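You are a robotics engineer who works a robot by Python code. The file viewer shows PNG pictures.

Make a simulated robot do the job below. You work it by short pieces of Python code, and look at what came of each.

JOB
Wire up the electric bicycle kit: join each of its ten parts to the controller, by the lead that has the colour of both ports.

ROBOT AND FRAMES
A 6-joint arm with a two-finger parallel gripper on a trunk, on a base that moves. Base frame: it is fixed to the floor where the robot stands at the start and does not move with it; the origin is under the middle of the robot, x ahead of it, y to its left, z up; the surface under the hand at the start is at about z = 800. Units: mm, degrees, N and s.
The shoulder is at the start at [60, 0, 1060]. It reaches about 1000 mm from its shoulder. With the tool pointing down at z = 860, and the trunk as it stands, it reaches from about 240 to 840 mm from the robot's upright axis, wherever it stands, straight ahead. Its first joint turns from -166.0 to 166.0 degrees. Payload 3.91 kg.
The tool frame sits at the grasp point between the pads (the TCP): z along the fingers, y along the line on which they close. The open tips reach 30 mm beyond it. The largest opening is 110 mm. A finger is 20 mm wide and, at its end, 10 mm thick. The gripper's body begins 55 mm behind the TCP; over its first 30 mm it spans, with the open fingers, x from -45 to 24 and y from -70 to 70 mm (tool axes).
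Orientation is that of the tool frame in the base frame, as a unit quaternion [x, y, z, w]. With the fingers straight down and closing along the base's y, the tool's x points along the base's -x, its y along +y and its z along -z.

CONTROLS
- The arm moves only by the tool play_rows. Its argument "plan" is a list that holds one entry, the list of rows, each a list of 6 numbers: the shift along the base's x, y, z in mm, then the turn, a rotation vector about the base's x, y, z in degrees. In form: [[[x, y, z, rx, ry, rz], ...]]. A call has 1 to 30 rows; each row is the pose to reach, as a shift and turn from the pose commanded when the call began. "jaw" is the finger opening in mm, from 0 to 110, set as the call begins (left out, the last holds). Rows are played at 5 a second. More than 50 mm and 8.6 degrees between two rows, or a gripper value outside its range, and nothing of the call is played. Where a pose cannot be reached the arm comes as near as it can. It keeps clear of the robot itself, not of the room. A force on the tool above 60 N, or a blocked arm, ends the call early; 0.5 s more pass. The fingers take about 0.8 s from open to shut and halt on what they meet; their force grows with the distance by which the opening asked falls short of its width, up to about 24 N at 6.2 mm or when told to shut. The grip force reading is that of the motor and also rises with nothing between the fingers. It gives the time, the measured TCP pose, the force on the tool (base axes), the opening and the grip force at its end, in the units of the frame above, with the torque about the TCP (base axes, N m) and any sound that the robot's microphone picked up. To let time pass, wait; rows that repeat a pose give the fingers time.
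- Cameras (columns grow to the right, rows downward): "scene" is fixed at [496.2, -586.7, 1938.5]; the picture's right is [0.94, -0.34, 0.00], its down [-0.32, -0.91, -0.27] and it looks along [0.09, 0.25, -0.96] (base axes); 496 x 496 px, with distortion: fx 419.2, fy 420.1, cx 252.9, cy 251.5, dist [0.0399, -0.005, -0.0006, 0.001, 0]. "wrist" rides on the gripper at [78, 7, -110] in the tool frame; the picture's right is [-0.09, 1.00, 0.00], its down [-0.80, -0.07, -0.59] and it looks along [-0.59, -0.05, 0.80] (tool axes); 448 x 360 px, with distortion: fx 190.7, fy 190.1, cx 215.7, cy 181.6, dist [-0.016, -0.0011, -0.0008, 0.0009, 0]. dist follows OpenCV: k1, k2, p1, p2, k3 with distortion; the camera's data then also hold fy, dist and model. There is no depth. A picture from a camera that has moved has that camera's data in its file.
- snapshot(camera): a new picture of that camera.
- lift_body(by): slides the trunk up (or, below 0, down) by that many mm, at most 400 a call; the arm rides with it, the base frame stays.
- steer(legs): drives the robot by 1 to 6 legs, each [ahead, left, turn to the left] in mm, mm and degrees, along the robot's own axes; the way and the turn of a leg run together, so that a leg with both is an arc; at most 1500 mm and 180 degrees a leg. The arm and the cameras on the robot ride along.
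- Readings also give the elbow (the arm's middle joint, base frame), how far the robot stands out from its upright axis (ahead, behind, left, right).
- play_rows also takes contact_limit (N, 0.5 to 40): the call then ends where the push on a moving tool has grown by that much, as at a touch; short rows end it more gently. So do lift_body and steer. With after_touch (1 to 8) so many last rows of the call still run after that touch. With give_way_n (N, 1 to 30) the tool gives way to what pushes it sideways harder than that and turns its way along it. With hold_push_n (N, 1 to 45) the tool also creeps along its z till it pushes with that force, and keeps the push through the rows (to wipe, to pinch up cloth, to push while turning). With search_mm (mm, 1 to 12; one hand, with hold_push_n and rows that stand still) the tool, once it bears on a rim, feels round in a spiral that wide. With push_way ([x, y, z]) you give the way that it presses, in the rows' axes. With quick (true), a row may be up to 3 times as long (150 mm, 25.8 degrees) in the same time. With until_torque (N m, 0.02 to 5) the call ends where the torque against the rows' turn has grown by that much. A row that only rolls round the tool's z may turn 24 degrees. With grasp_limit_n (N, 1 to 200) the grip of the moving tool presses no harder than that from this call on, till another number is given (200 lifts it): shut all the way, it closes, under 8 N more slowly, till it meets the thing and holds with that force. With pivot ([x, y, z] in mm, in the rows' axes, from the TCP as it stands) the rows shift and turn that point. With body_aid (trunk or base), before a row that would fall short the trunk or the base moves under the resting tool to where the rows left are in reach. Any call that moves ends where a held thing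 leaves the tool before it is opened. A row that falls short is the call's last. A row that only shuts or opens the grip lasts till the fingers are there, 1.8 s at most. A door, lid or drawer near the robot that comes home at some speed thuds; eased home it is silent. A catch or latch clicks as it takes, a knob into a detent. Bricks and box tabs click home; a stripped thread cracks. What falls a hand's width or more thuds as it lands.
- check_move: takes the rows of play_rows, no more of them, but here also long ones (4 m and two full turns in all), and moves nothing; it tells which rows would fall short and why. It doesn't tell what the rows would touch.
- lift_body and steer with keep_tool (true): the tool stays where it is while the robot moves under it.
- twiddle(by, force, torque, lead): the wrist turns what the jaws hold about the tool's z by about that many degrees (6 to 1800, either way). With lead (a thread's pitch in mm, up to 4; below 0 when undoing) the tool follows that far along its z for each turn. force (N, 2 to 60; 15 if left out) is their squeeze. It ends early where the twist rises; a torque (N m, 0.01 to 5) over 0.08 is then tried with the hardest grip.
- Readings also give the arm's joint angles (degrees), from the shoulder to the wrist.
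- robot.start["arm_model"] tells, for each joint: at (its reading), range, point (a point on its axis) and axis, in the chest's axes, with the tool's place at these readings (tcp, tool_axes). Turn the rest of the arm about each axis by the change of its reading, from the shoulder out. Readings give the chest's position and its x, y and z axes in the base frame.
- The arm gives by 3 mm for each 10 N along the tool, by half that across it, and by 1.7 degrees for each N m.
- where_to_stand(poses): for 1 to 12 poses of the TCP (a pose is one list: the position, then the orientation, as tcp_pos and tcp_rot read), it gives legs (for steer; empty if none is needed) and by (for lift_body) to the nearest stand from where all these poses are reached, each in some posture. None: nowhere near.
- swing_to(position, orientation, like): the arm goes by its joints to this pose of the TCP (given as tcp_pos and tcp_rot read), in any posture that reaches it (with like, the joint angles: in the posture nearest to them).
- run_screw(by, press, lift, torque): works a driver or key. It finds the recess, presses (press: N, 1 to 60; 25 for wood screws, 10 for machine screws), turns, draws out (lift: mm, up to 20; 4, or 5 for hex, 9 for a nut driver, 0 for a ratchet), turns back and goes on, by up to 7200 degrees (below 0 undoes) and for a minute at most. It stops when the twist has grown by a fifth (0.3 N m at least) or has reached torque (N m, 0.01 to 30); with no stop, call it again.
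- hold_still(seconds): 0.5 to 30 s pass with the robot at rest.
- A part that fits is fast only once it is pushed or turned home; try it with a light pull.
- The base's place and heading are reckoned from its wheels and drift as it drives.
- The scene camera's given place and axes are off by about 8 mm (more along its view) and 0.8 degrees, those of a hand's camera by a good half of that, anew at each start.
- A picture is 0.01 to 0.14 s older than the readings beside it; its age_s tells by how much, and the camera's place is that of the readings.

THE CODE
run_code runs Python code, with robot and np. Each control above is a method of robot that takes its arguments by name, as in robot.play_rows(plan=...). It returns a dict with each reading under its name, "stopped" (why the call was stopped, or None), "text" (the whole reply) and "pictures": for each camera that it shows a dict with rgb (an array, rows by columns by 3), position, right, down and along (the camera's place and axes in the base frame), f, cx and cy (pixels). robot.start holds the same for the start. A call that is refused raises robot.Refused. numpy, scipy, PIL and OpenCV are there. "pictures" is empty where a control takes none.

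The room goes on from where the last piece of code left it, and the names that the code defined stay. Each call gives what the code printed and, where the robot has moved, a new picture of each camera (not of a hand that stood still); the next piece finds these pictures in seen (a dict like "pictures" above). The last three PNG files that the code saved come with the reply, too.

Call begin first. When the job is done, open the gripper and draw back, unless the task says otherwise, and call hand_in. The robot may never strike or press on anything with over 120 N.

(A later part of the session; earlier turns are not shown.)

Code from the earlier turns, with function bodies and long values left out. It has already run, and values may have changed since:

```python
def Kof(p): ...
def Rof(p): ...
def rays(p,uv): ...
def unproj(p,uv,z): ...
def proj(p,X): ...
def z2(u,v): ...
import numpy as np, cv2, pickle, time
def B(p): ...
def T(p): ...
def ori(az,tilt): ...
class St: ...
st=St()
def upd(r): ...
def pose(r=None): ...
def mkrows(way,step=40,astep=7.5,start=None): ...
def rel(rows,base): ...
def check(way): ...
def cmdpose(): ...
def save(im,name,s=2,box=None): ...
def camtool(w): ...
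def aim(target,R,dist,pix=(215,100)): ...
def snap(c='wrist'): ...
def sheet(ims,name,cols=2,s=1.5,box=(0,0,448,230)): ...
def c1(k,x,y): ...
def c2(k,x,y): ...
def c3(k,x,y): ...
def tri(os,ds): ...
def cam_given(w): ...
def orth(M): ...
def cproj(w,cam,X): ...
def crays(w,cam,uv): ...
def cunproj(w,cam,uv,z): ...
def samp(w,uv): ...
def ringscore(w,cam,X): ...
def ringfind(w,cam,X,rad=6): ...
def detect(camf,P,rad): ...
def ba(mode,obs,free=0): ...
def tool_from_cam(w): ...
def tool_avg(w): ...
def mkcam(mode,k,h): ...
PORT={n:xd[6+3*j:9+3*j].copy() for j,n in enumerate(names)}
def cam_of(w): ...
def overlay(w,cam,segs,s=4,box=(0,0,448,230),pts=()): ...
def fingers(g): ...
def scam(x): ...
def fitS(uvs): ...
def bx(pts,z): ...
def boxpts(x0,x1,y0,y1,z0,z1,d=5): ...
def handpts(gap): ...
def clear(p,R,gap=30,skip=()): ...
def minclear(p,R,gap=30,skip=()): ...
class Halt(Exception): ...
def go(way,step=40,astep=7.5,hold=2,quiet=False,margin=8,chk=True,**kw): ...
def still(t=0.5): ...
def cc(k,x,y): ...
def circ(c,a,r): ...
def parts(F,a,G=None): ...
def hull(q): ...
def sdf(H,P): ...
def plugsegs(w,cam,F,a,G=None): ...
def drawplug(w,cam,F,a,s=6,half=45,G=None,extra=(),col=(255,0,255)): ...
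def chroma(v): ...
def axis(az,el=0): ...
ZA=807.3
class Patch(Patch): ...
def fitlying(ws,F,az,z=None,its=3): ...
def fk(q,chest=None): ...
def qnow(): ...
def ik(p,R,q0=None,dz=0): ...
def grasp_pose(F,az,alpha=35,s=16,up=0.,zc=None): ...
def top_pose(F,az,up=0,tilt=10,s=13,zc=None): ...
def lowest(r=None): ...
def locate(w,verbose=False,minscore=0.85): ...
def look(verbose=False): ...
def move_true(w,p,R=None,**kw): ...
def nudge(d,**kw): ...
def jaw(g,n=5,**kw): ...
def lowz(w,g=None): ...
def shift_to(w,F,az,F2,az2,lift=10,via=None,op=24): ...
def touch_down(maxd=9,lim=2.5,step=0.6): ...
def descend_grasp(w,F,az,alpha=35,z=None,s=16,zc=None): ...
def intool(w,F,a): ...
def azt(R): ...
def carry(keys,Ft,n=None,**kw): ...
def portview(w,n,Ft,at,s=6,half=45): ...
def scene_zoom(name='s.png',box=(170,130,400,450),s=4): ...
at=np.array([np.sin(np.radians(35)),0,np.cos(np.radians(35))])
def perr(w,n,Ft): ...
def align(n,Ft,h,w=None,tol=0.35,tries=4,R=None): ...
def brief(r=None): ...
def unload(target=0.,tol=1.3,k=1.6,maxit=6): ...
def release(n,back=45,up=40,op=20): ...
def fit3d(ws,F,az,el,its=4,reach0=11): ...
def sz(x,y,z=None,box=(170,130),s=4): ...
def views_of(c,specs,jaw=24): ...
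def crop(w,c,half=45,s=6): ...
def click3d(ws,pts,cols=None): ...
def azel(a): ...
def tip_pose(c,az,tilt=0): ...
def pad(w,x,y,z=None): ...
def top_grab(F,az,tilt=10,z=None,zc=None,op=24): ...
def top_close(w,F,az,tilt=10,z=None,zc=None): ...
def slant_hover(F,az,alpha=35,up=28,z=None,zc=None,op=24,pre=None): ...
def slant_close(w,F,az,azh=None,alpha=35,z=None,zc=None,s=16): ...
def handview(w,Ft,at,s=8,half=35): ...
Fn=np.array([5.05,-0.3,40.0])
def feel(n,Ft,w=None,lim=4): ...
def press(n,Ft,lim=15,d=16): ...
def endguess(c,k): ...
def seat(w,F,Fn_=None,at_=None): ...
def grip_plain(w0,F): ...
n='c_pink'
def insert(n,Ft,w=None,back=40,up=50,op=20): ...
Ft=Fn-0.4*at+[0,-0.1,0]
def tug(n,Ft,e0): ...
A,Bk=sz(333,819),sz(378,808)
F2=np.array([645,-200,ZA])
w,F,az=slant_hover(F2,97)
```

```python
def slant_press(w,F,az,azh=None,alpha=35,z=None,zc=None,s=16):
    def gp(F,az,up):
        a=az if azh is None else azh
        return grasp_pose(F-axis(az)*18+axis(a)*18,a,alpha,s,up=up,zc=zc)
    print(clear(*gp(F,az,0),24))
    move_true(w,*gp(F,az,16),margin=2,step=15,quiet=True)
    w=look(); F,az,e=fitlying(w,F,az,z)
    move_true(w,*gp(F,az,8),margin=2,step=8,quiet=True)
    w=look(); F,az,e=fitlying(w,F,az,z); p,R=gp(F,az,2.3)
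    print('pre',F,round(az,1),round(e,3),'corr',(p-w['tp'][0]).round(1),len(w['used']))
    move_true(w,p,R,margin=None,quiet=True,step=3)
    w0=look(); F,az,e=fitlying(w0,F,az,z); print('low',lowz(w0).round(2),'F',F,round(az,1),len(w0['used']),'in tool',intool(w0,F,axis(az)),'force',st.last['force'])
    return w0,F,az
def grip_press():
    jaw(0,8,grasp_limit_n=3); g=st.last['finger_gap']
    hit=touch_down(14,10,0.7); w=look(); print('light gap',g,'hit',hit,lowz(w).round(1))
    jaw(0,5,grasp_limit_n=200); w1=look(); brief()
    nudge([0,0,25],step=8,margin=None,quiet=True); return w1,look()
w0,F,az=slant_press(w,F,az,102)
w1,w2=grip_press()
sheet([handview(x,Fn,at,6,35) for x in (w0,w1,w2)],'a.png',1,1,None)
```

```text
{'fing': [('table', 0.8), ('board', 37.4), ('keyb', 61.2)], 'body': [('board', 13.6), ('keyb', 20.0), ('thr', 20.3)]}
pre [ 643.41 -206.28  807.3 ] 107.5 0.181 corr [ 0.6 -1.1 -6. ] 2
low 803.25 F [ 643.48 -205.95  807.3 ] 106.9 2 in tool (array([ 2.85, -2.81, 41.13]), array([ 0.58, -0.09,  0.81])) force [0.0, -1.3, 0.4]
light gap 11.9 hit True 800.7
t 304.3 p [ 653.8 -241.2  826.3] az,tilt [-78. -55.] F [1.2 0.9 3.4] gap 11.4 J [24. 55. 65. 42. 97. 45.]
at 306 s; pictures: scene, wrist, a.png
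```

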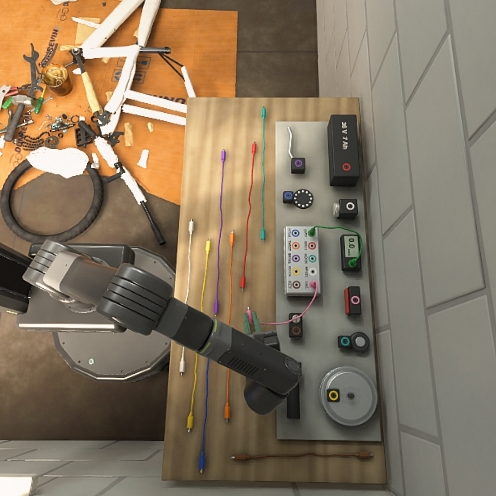

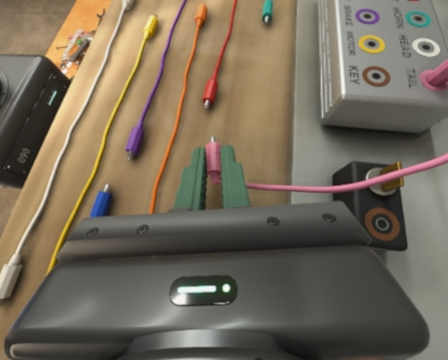

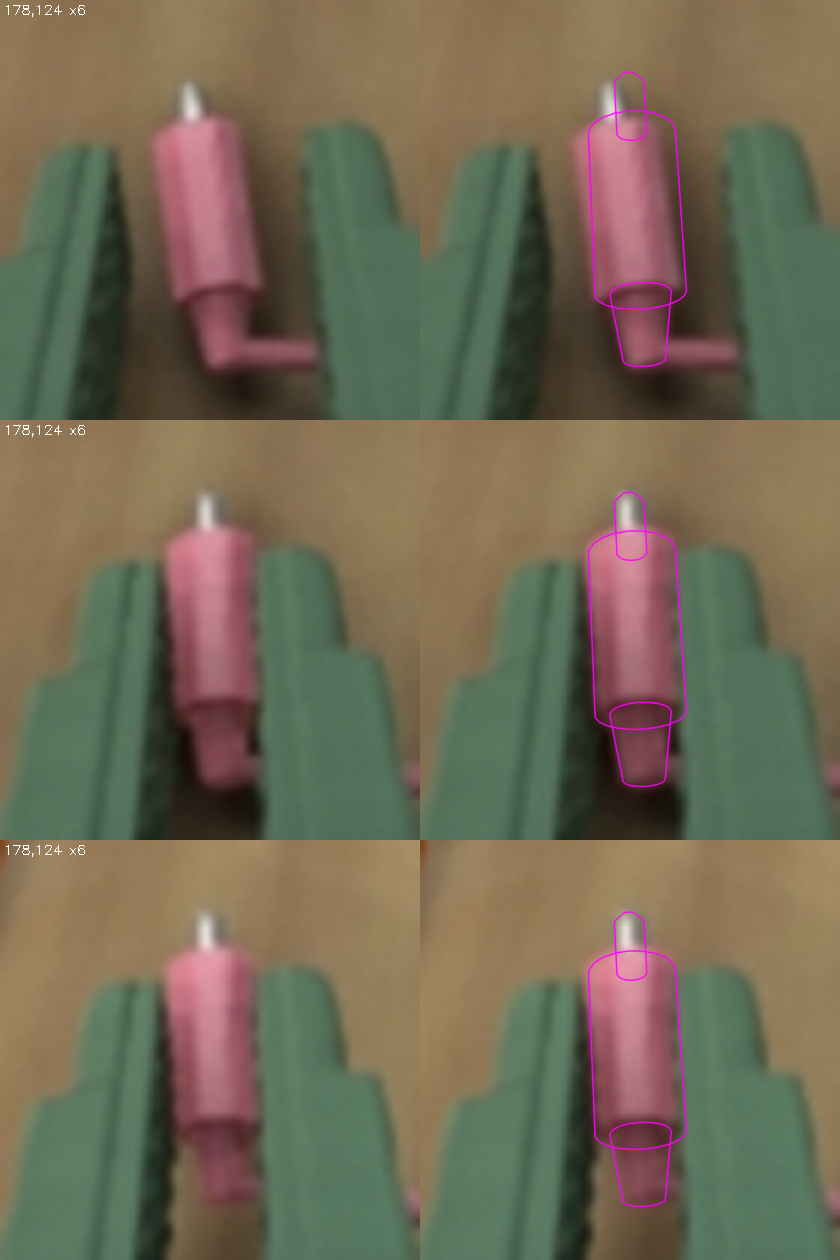

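```python
Ft=Fn.copy(); n='p_pink'
carry([((655,-215,890),None,-45),((720,-240,925),-45,-5),((820,-255,925),5,25),(PORT[n]+[-10,-15,55],30,35),(PORT[n]+[0,0,22],30,35)],Ft)
w=look(True); print(perr(w,n,Ft))
save(portview(w,n,Ft,at),'a.png',1); scene_zoom();
```

```text
t 312.8 p [ 905.7 -182.7  909. ] az,tilt [30. 35.] F [ 0.1  0.6 -0.2] gap 11.4 J [  5.  52.  50.  25.  51. -47.]  
rings ['p_pink', 'p_teal', 'c_teal'] (array([-0.23,  0.09, -0.07, -0.05,  0.02,  0.04]), np.float64(0.06))
[-1.92  2.44 24.52]
at 313 s; pictures: scene, wrist, a.png, s.png
```

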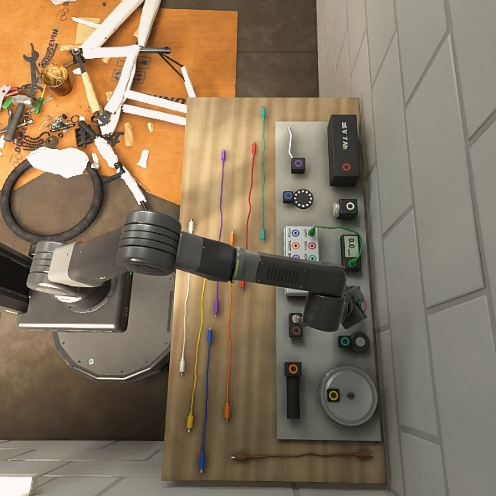

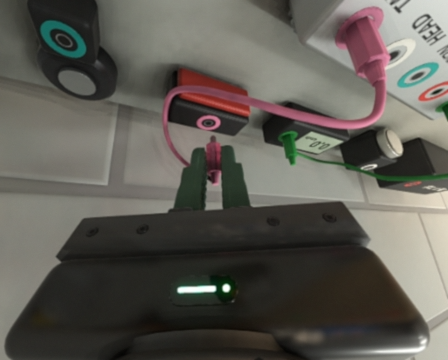

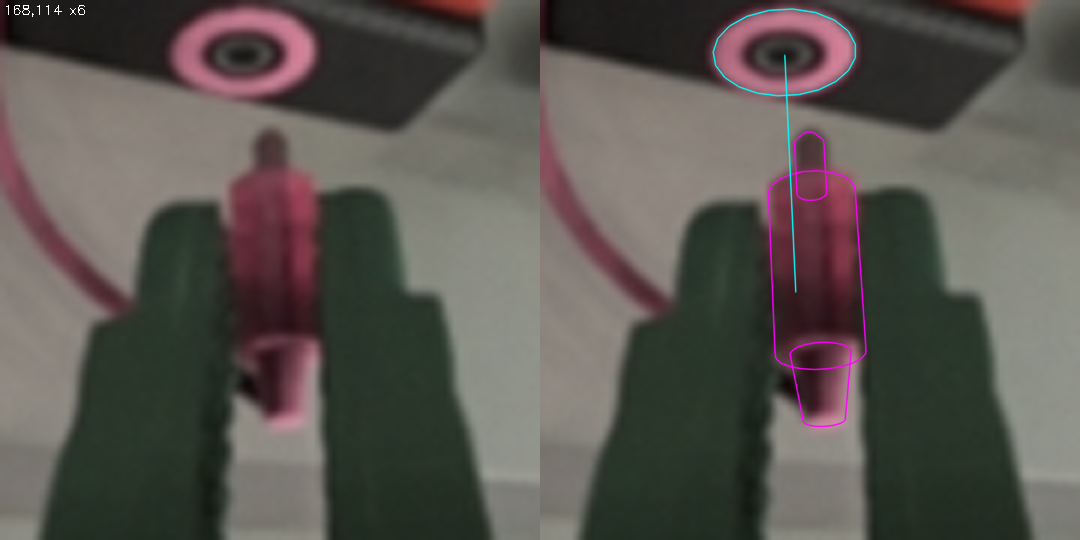

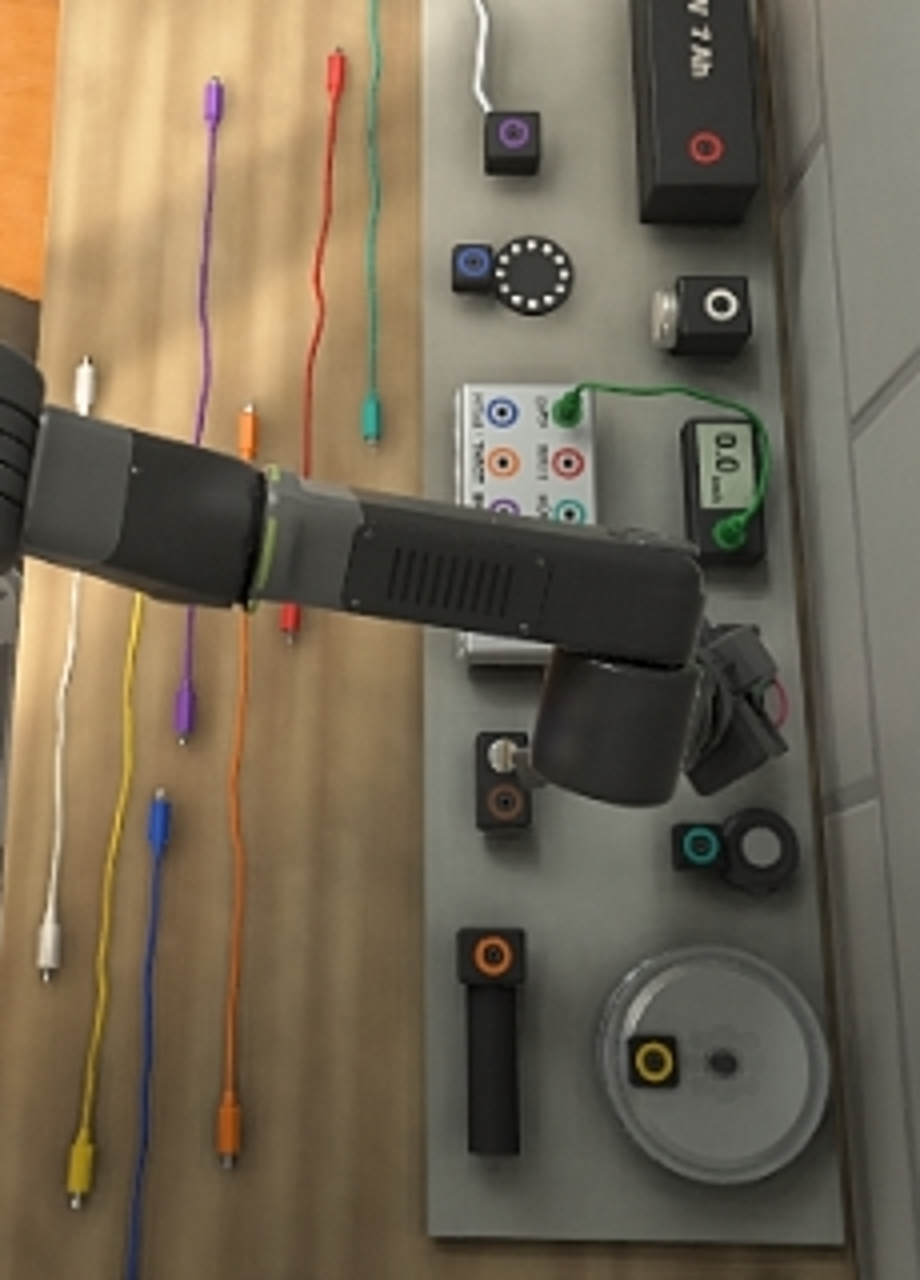

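```python
ok=insert(n,Ft,w,back=35,up=80)
if ok:
    go(((740,-130,1040),ori(0,15))); w=look(); save(w,'b.png',3,(0,0,448,230))
sc=scene_zoom()
```

```text
aligned [ 0.68 -0.39 12.11] 1 rings
t 319.2 p [ 908.  -186.1  890.5] az,tilt [30. 35.] F [ 0.3  0.2 -0.7] gap 11.4 J [  6.  53.  51.  26.  50. -48.] STOP 
felt [ 0.05 -0.69  6.89] 1
t 323.2 p [ 908.6 -186.7  884.8] az,tilt [30. 35.] F [-1.8  1.4  4.1] gap 11.4 J [  6.  53.  51.  27.  49. -49.] STOP snap
pressed [ 0.7  -0.84 -0.23] 1 snap
pull stop True F [-3.6  1.1 -1.5] rose by 0.21 
t 330.4 p [ 890.1 -196.5  993.5] az,tilt [30. 35.] F [0.8 0.6 0.8] gap 20.4 J [  7.  46.  47.  24.  60. -44.]  
p_pink OK
t 332.0 p [ 738.1 -131.5 1041.2] az,tilt [-0. 15.] F [0.1 0.  0.7] gap 20.4 J [-7. 28. 68. -2. 69.  7.]
at 332 s; pictures: scene, wrist, a.png, b.png, s.png
```

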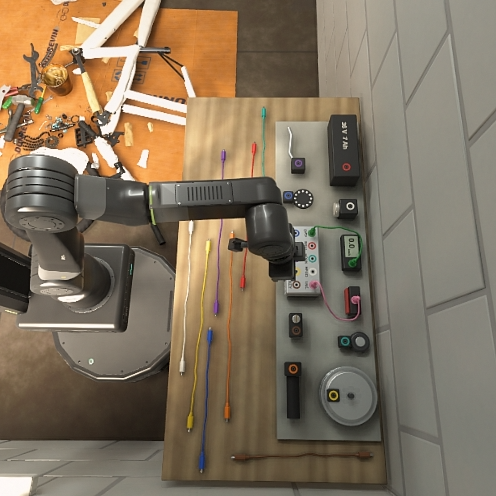

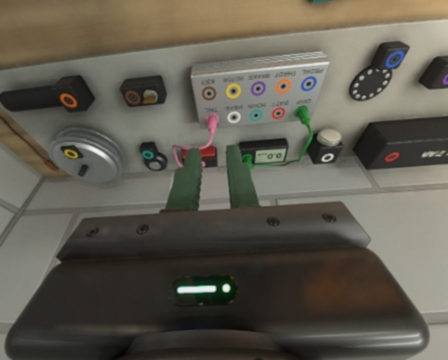

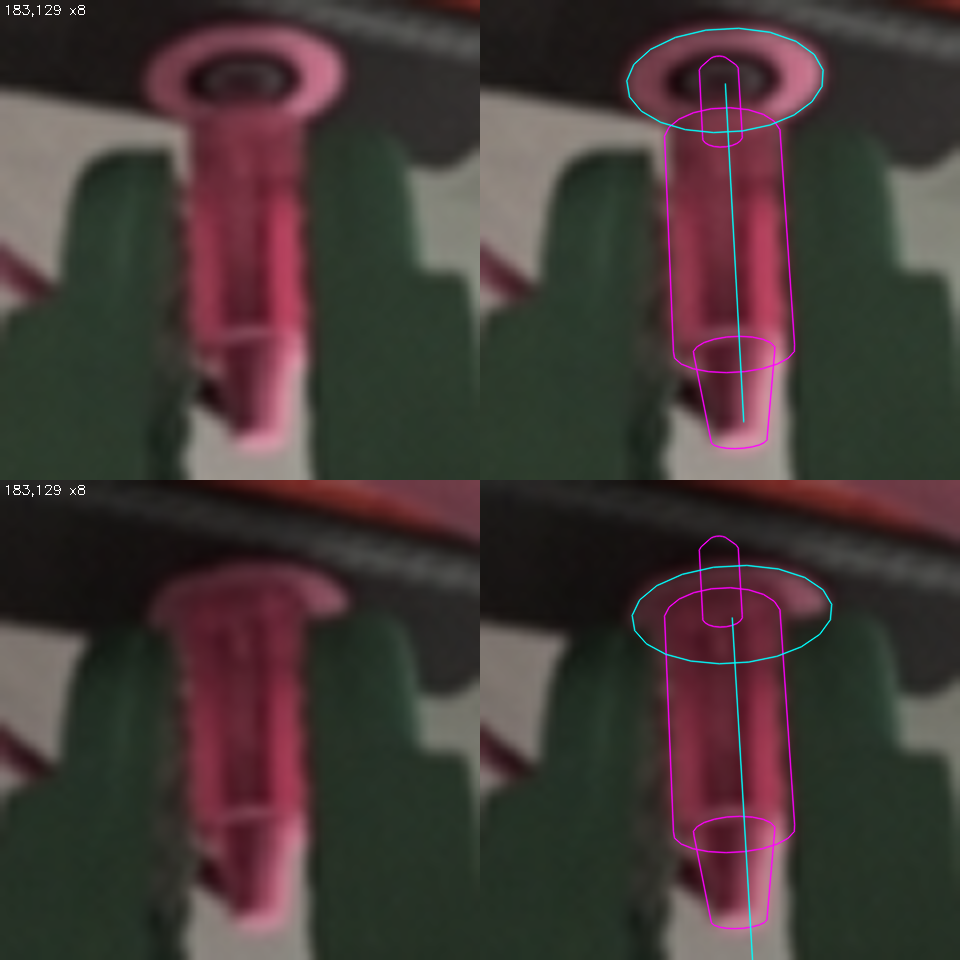

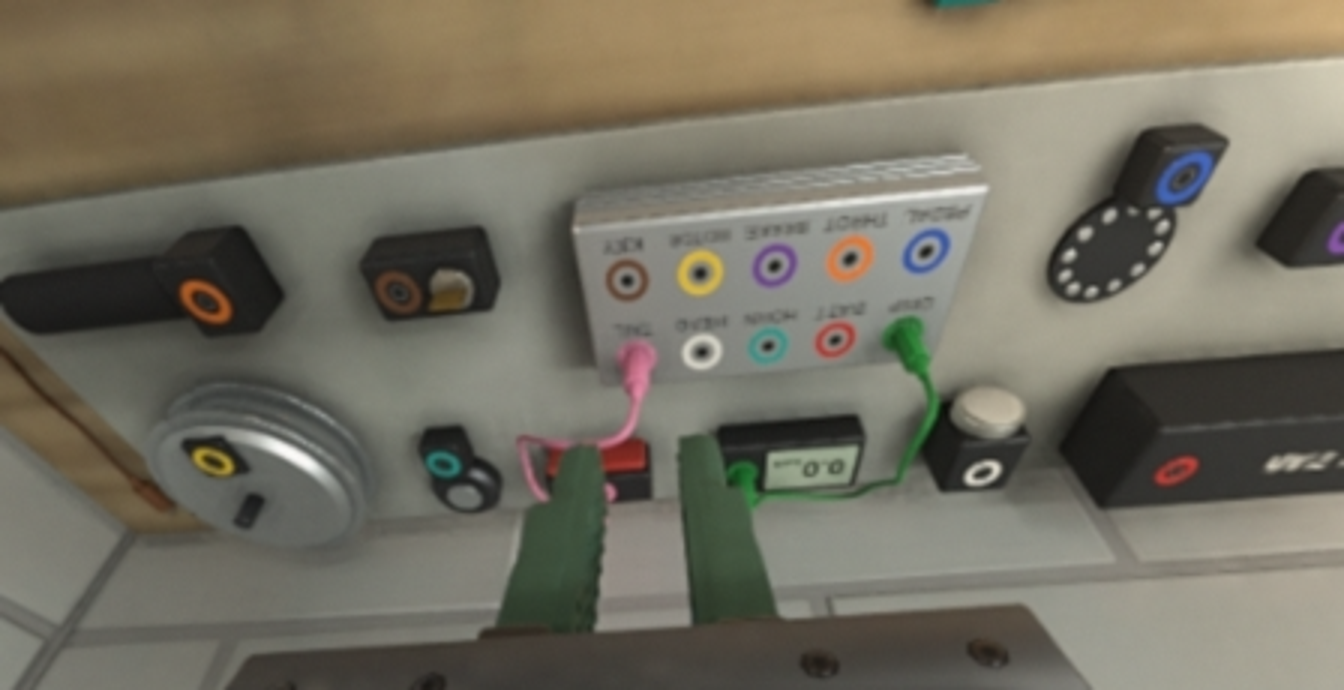

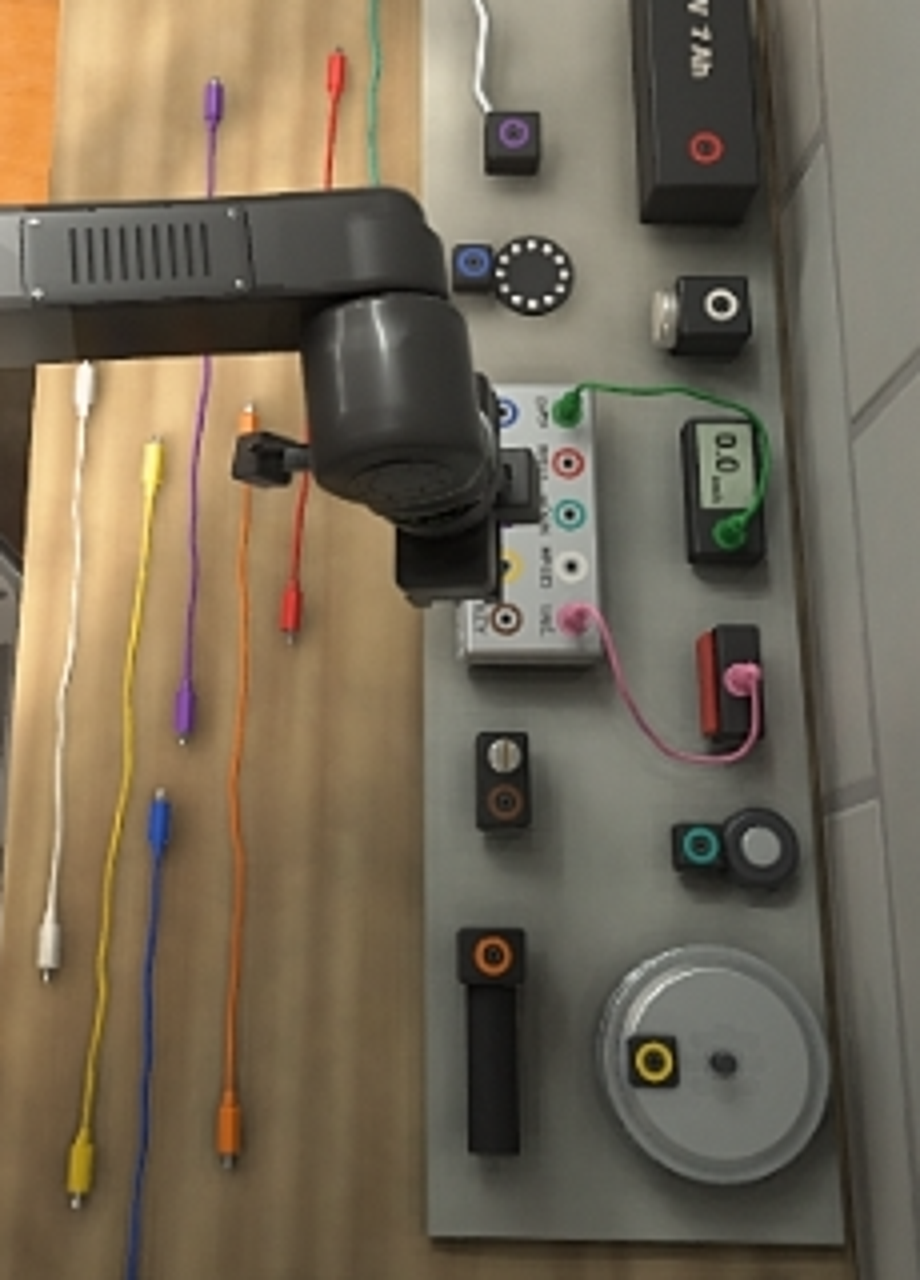

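```python
F,az=endguess('white',0); p,R=grasp_pose(F,az,35,up=40); print(F,az,ik(p,R,np.array([0,40,100,70,60,50.]))[0].round())
w,F,az=slant_hover(F,az,pre=[((600,-40,1000),ori(-50,-10)),((500,0,930),ori(-88,-45))])
```

```text
[476.62  50.63 807.3 ] 89.93071309746641 [  0.  27. 112.  65.  65.  47.]
hover [474.51  49.56 807.3 ] 90.9 0.062 0 {'fing': [('table', 0.8), ('board', 214.8), ('ctrl', 234.1)], 'body': [('table', 22.6), ('board', 174.9), ('ctrl', 192.7)]}
t 336.0 p [478.9  17.8 853.1] az,tilt [-90. -55.] F [-0.4  0.5  0.4] gap 24.2 J [  0.  30. 112.  66.  63.  44.]
at 336 s; pictures: scene, wrist, a.png
```

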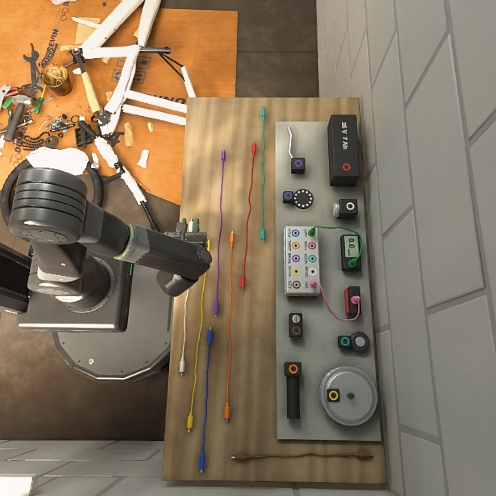

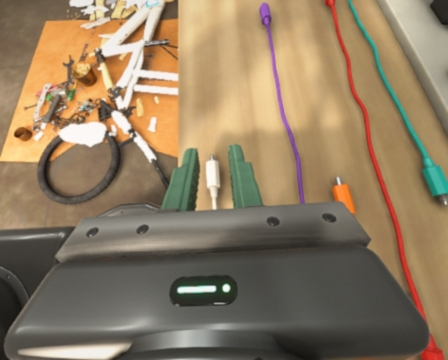

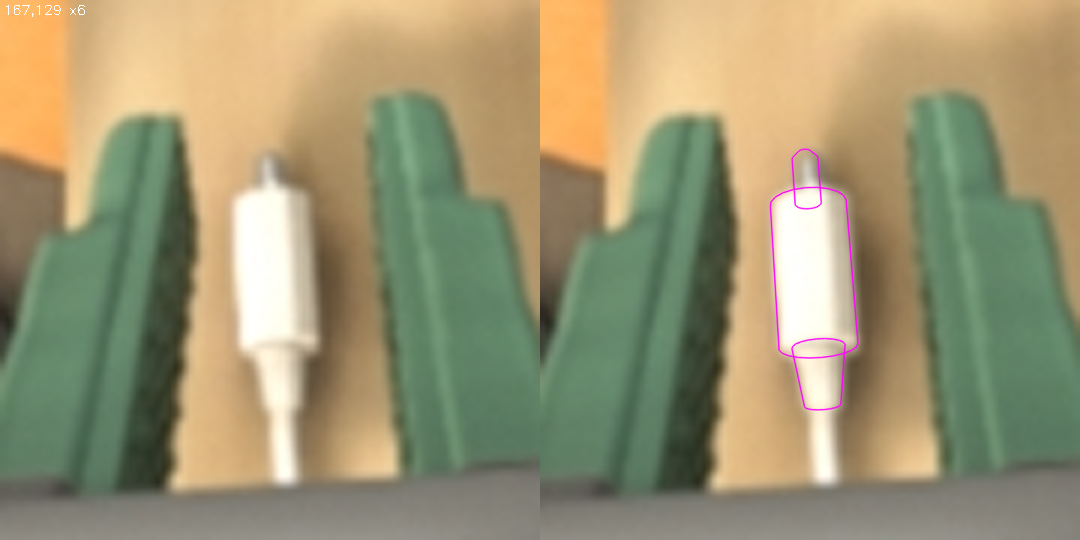

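```python
w0,F,az=slant_close(w,F,az)
Ft,w1=grip_plain(w0,F)
nudge([0,0,25],step=10,margin=None,quiet=True); w2=look()
sheet([handview(x,Ft,at,6,35) for x in (w0,w2)],'a.png',1,1,None)
```

```text
{'fing': [('table', 0.8), ('board', 214.8), ('ctrl', 234.1)], 'body': [('table', 22.6), ('board', 174.9), ('ctrl', 192.7)]}
pre [475.27  49.99 807.3 ] 89.7 0.067 corr [-0.1 -0.7 -5. ] 0
hit True low 800.73 F [475.46  49.85 807.3 ] 89.5 0 in tool (array([ 4.55, -2.54, 39.37]), array([0.57, 0.  , 0.82]))
seat -1.0
t 343.1 p [477.2  14.8 825.4] az,tilt [-90. -55.] F [-0.4  0.2 -0.3] gap 11.4 J [  1.  34. 112.  68.  62.  39.]
at 344 s; pictures: scene, wrist, a.png
```

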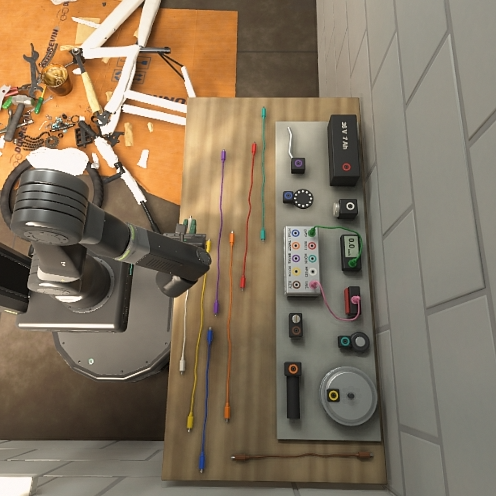

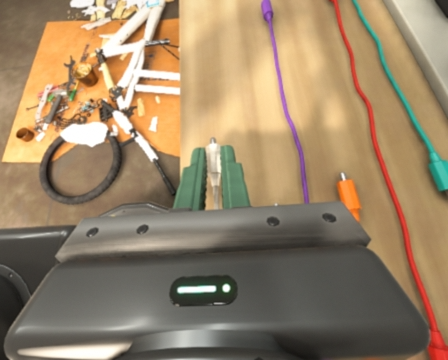

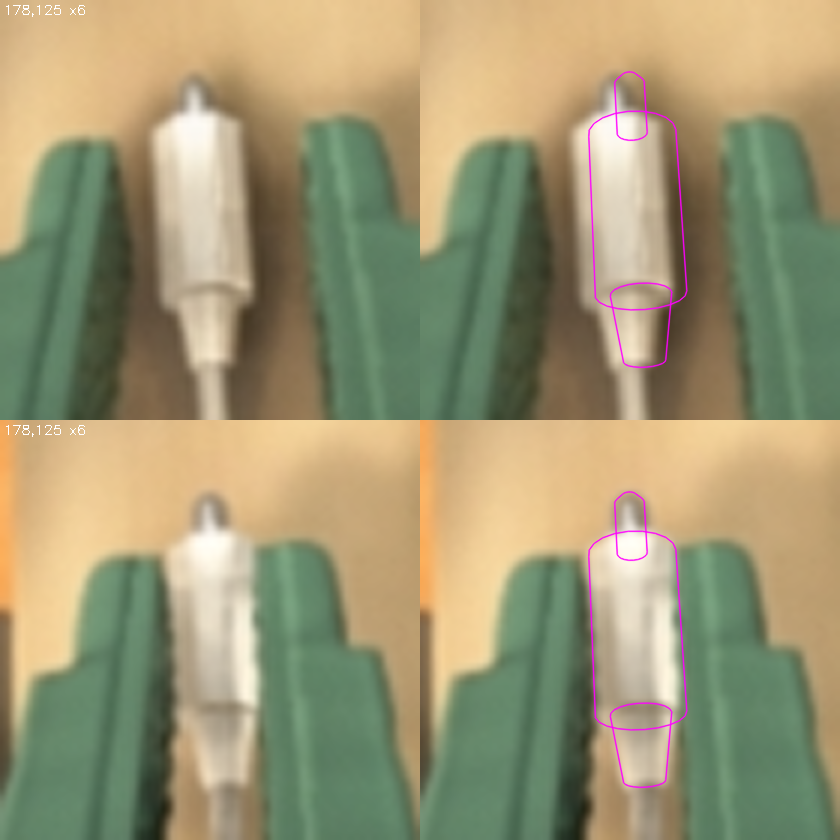

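```python
n='c_white'
carry([((480,10,950),None,-45),((488,-100,1090),None,-25),((500,-235,1190),-90,-15),((650,-250,1190),-90,-15)],Ft,step=22)
still(1.5)
carry([((650,-245,1140),-90,-15),((650,-190,1060),-90,-15),((680,-140,990),-80,0),((760,-105,940),-45,25),(PORT[n]+[-8,3,50],-22,35),(PORT[n]+[0,0,22],-22,35)],Ft,step=15)
w=look(True); print(perr(w,n,Ft))
save(portview(w,n,Ft,at),'a.png',1); scene_zoom();
```

```text
Traceback (most recent call last):
  File "code59", line 3, in <module>
    carry([((480,10,950),None,-45),((488,-100,1090),None,-25),((500,-235,1190),-90,-15),((650,-250,1190),-90,-15)],Ft,step=22)
    ~~~~~^^^^^^^^^^^^^^^^^^^^^^^^^^^^^^^^^^^^^^^^^^^^^^^^^^^^^^^^^^^^^^^^^^^^^^^^^^^^^^^^^^^^^^^^^^^^^^^^^^^^^^^^^^^^^^^^^^^^^
Halt: would fall short: row 25, 26, 27, 28, 29, 30 (row 25: joint 5 at its end (1 is at the shoulder); short by 11.0 mm and 0.0 degrees; the last pose is in reach with the trunk moved by 50.0 mm; with body_aid the robot looks for a place from which the rows are in reach)
at 344 s; pictures: scene, wrist
```

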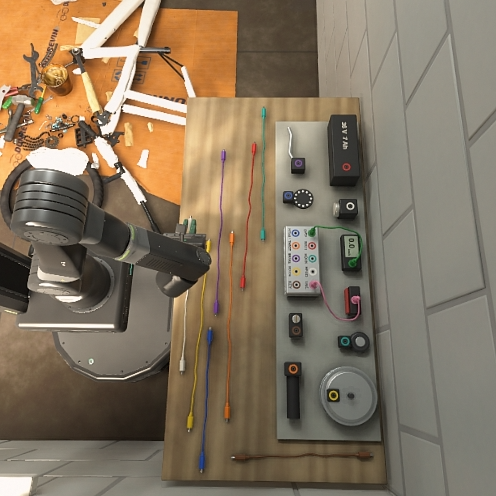

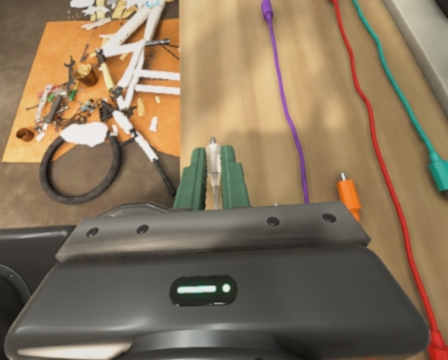

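```python
carry([((480,10,950),None,-40),((488,-100,1080),None,-10),((500,-235,1160),-90,5),((650,-250,1160),-90,5)],Ft,step=22)
still(1.5); sa=scene_zoom('b.png')
carry([((650,-245,1110),-90,5),((650,-190,1040),-90,5),((680,-140,985),-80,10),((760,-105,940),-45,28),(PORT[n]+[-8,3,50],-22,35),(PORT[n]+[0,0,22],-22,35)],Ft,step=15)
w=look(True); print(perr(w,n,Ft))
save(portview(w,n,Ft,at),'a.png',1); scene_zoom();
```

```text
t 350.9 p [ 648.4 -249.4 1198.2] az,tilt [-90.   5.] F [ 0.3  0.5 -1. ] gap 11.4 J [  5.  24.  48.  -5. 107.  83.]  
t 360.7 p [799.7 -95.3 911.5] az,tilt [-22.  35.] F [-1.1  0.7 -0.3] gap 11.4 J [-14.  39.  85. -38.  32.  64.]  
rings ['c_brown', 'p_white', 'c_red', 'c_teal', 'c_white', 'c_orange', 'c_purple', 'c_yellow'] (array([ 0.61, -0.18,  0.29, -0.06, -0.06,  0.07]), np.float64(0.08))
[ 2.37 -0.14 24.65]
at 361 s; pictures: scene, wrist, b.png, a.png, s.png
```

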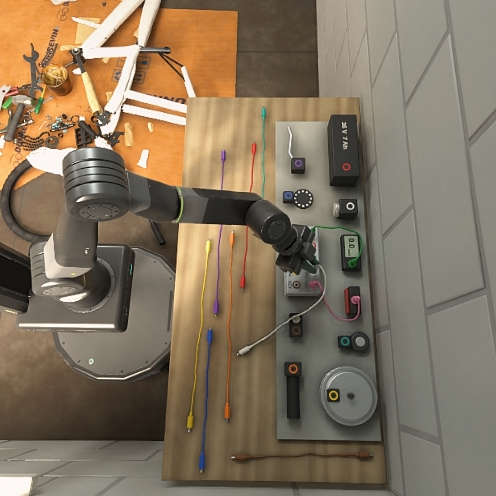

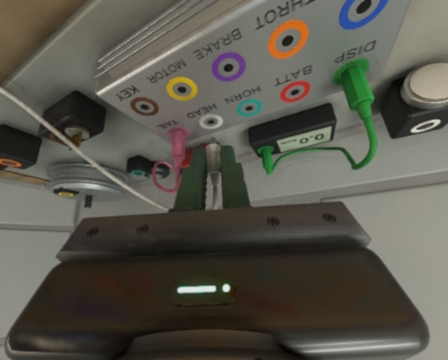

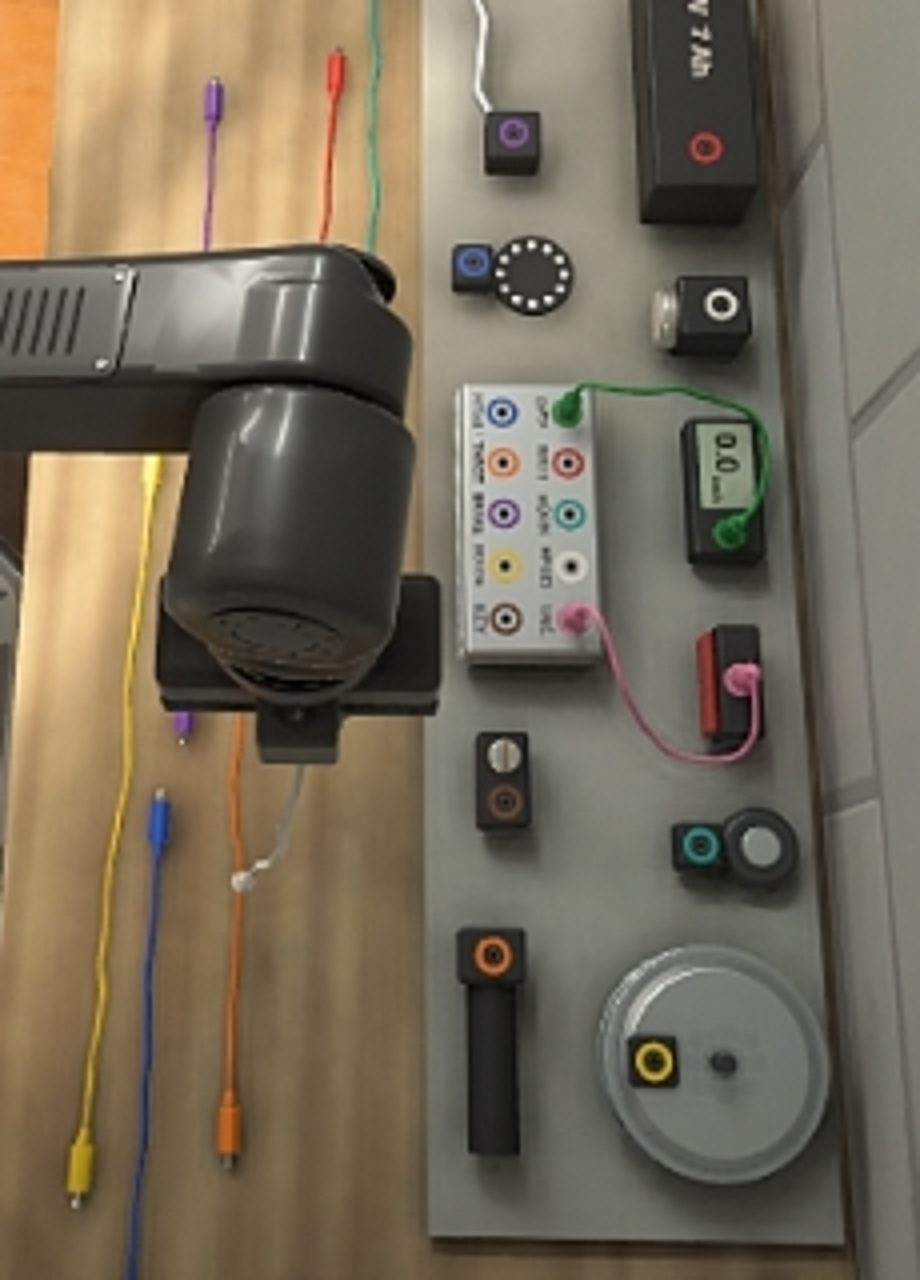

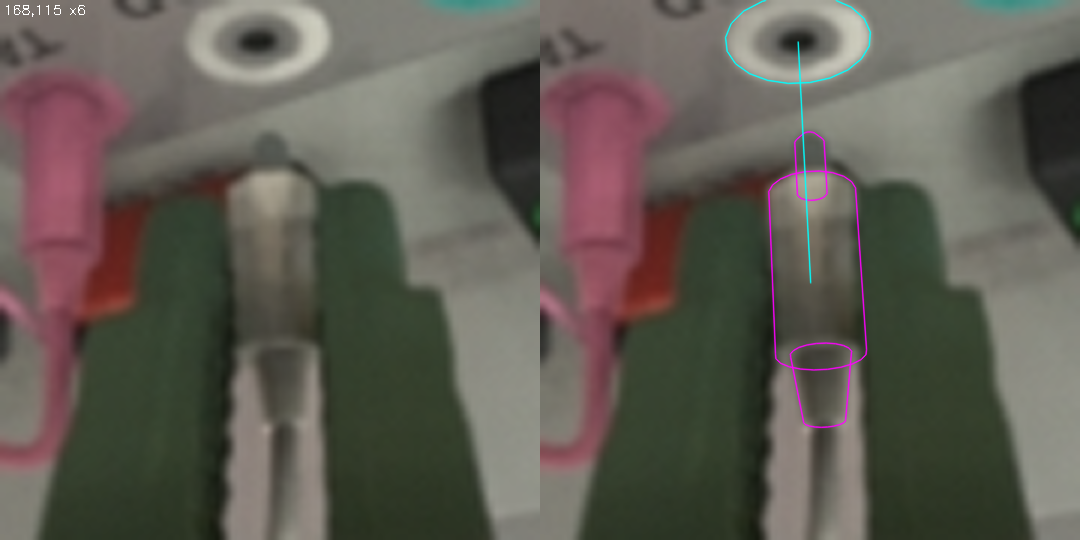

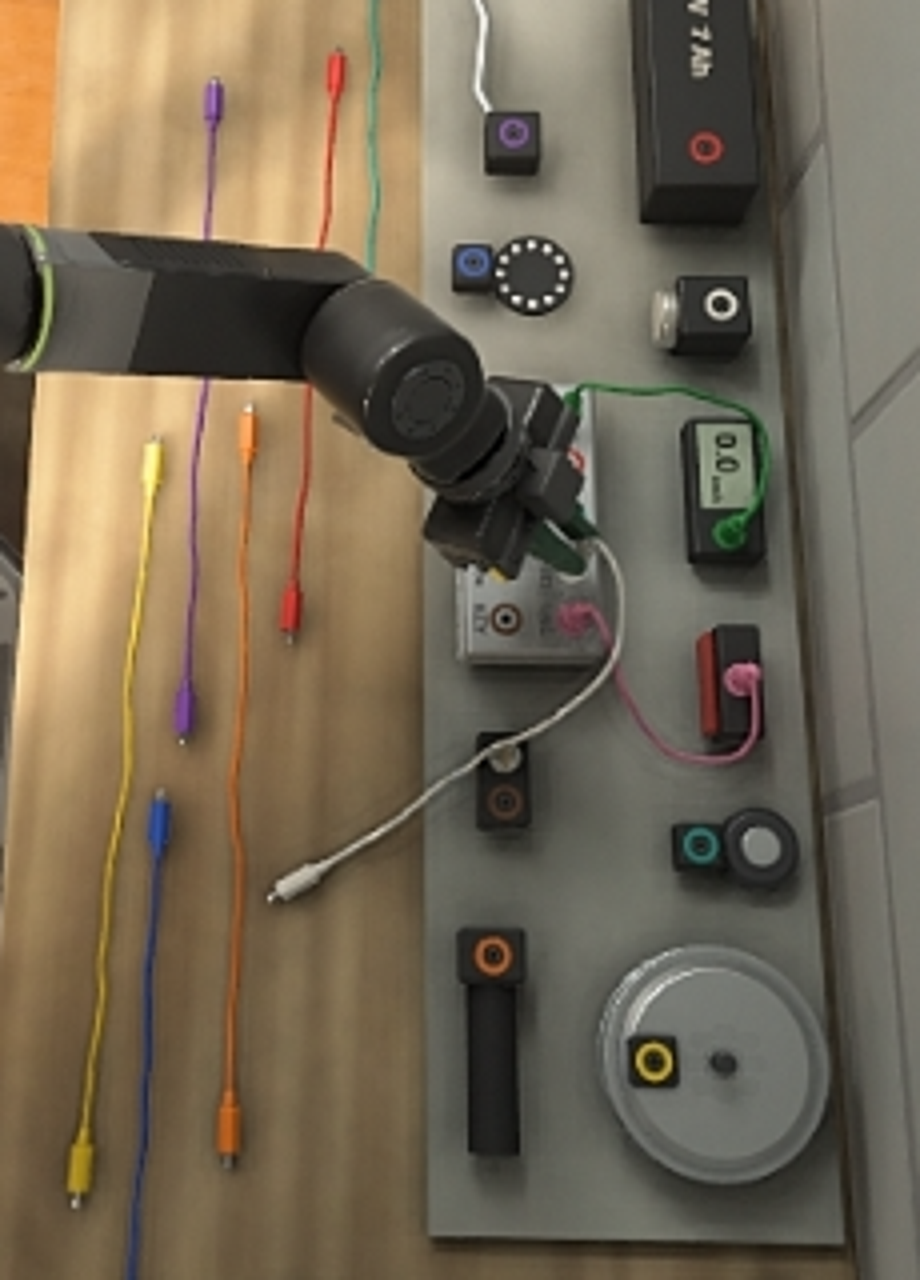

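```python
R=ori(-22,35); print(clear(PORT[n]-R@Ft,R,20,skip=('ctrl',)))
ok=insert(n,Ft,w)
sc=scene_zoom()
```

```text
{'fing': [('plug_c_pink', 8.3), ('board', 45.1), ('table', 56.3)], 'body': [('plug_c_green', 40.3), ('plug_c_pink', 62.7), ('key', 97.6)]}
aligned [-0.73  0.14 12.57] 7 rings
t 366.8 p [796.6 -94.9 895.5] az,tilt [-22.  35.] F [1.1 1.5 0.2] gap 11.4 J [-13.  40.  87. -41.  30.  67.] STOP 
felt [-0.17 -0.34  9.18] 7
c_white NOT DONE
at 367 s; pictures: scene, wrist, a.png, s.png
```

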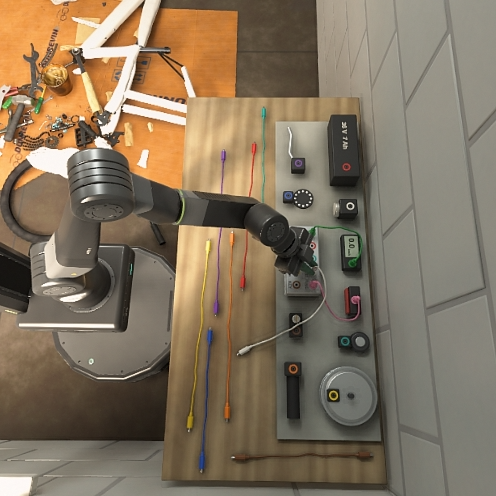

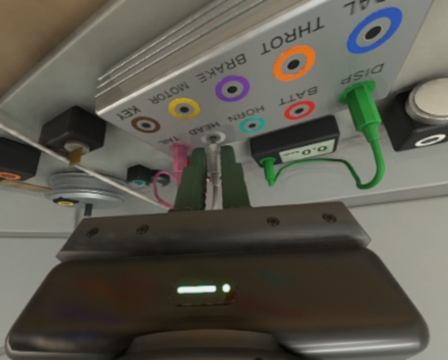

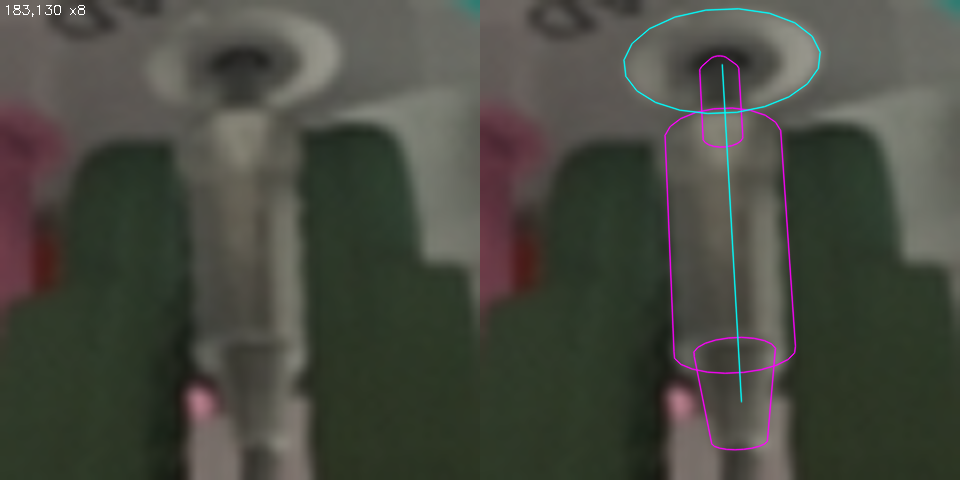

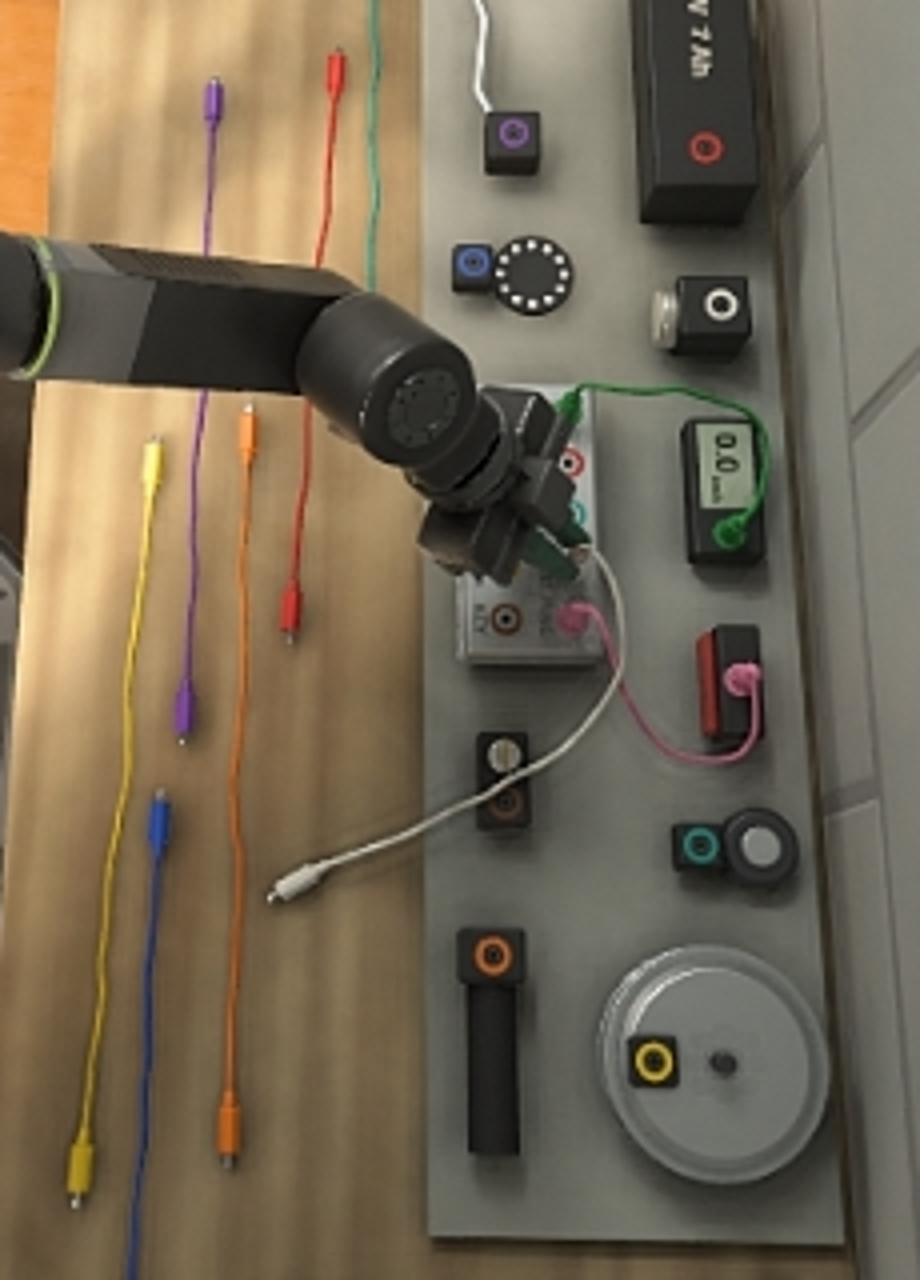

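```python
def refeel(n,Ft,w,e,lim=6):
    f=T(st.last['force']); d=np.clip(f[:2]*0.25,-.6,.6)-0.7*e[:2]
    nudge([d[0],d[1],0.3],margin=None,chk=False,quiet=True,hold=3)
    p,R=pose(); r=go((p-[0,0,7],R),step=0.6,hold=0,margin=None,chk=False,contact_limit=lim)
    w=look(); e=perr(w,n,Ft); print('refelt',e,len(w['used'])); return w,e
def insert(n,Ft,w=None,back=40,up=50,op=20,resume=False):
    if resume: w=look(); e=perr(w,n,Ft)
    else: w,e=feel(n,Ft,w)
    for k in range(2):
        if 7.8<=e[2]<10.6: w,e=refeel(n,Ft,w,e)
    ims=[portview(w,n,Ft,at,8,30)]; ok=False
    if e[2]<7.8:
        w,e=press(n,Ft); ims.append(portview(w,n,Ft,at,8,30))
        if e[2]<1.2:
            ok=tug(n,Ft,e)<0.8
    sheet(ims,'a.png',1,1,None)
    if ok: release(n,back,up,op)
    print(n,'OK' if ok else 'NOT DONE'); return ok
ok=insert(n,Ft,resume=True)
sc=scene_zoom()
```

```text
t 370.8 p [796.6 -94.8 893. ] az,tilt [-22.  35.] F [ 1.5 -1.   0.5] gap 11.4 J [-13.  40.  88. -43.  30.  69.] STOP 
refelt [-0.18 -0.17  5.77] 7
t 374.9 p [796.8 -95.1 887.6] az,tilt [-22.  35.] F [-2.  -1.8  2. ] gap 11.4 J [-13.  40.  88. -44.  29.  70.] STOP snap
pressed [-0.08 -0.08 -0.22] 7 snap
pull stop True F [ 0.   0.  -1.9] rose by 0.02 
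t 381.3 p [775.1 -86.7 970.3] az,tilt [-22.  35.] F [-0.2  0.3  0.5] gap 20.3 J [-16.  32.  85. -33.  39.  59.]  
c_white OK
at 381 s; pictures: scene, wrist, a.png, s.png
```

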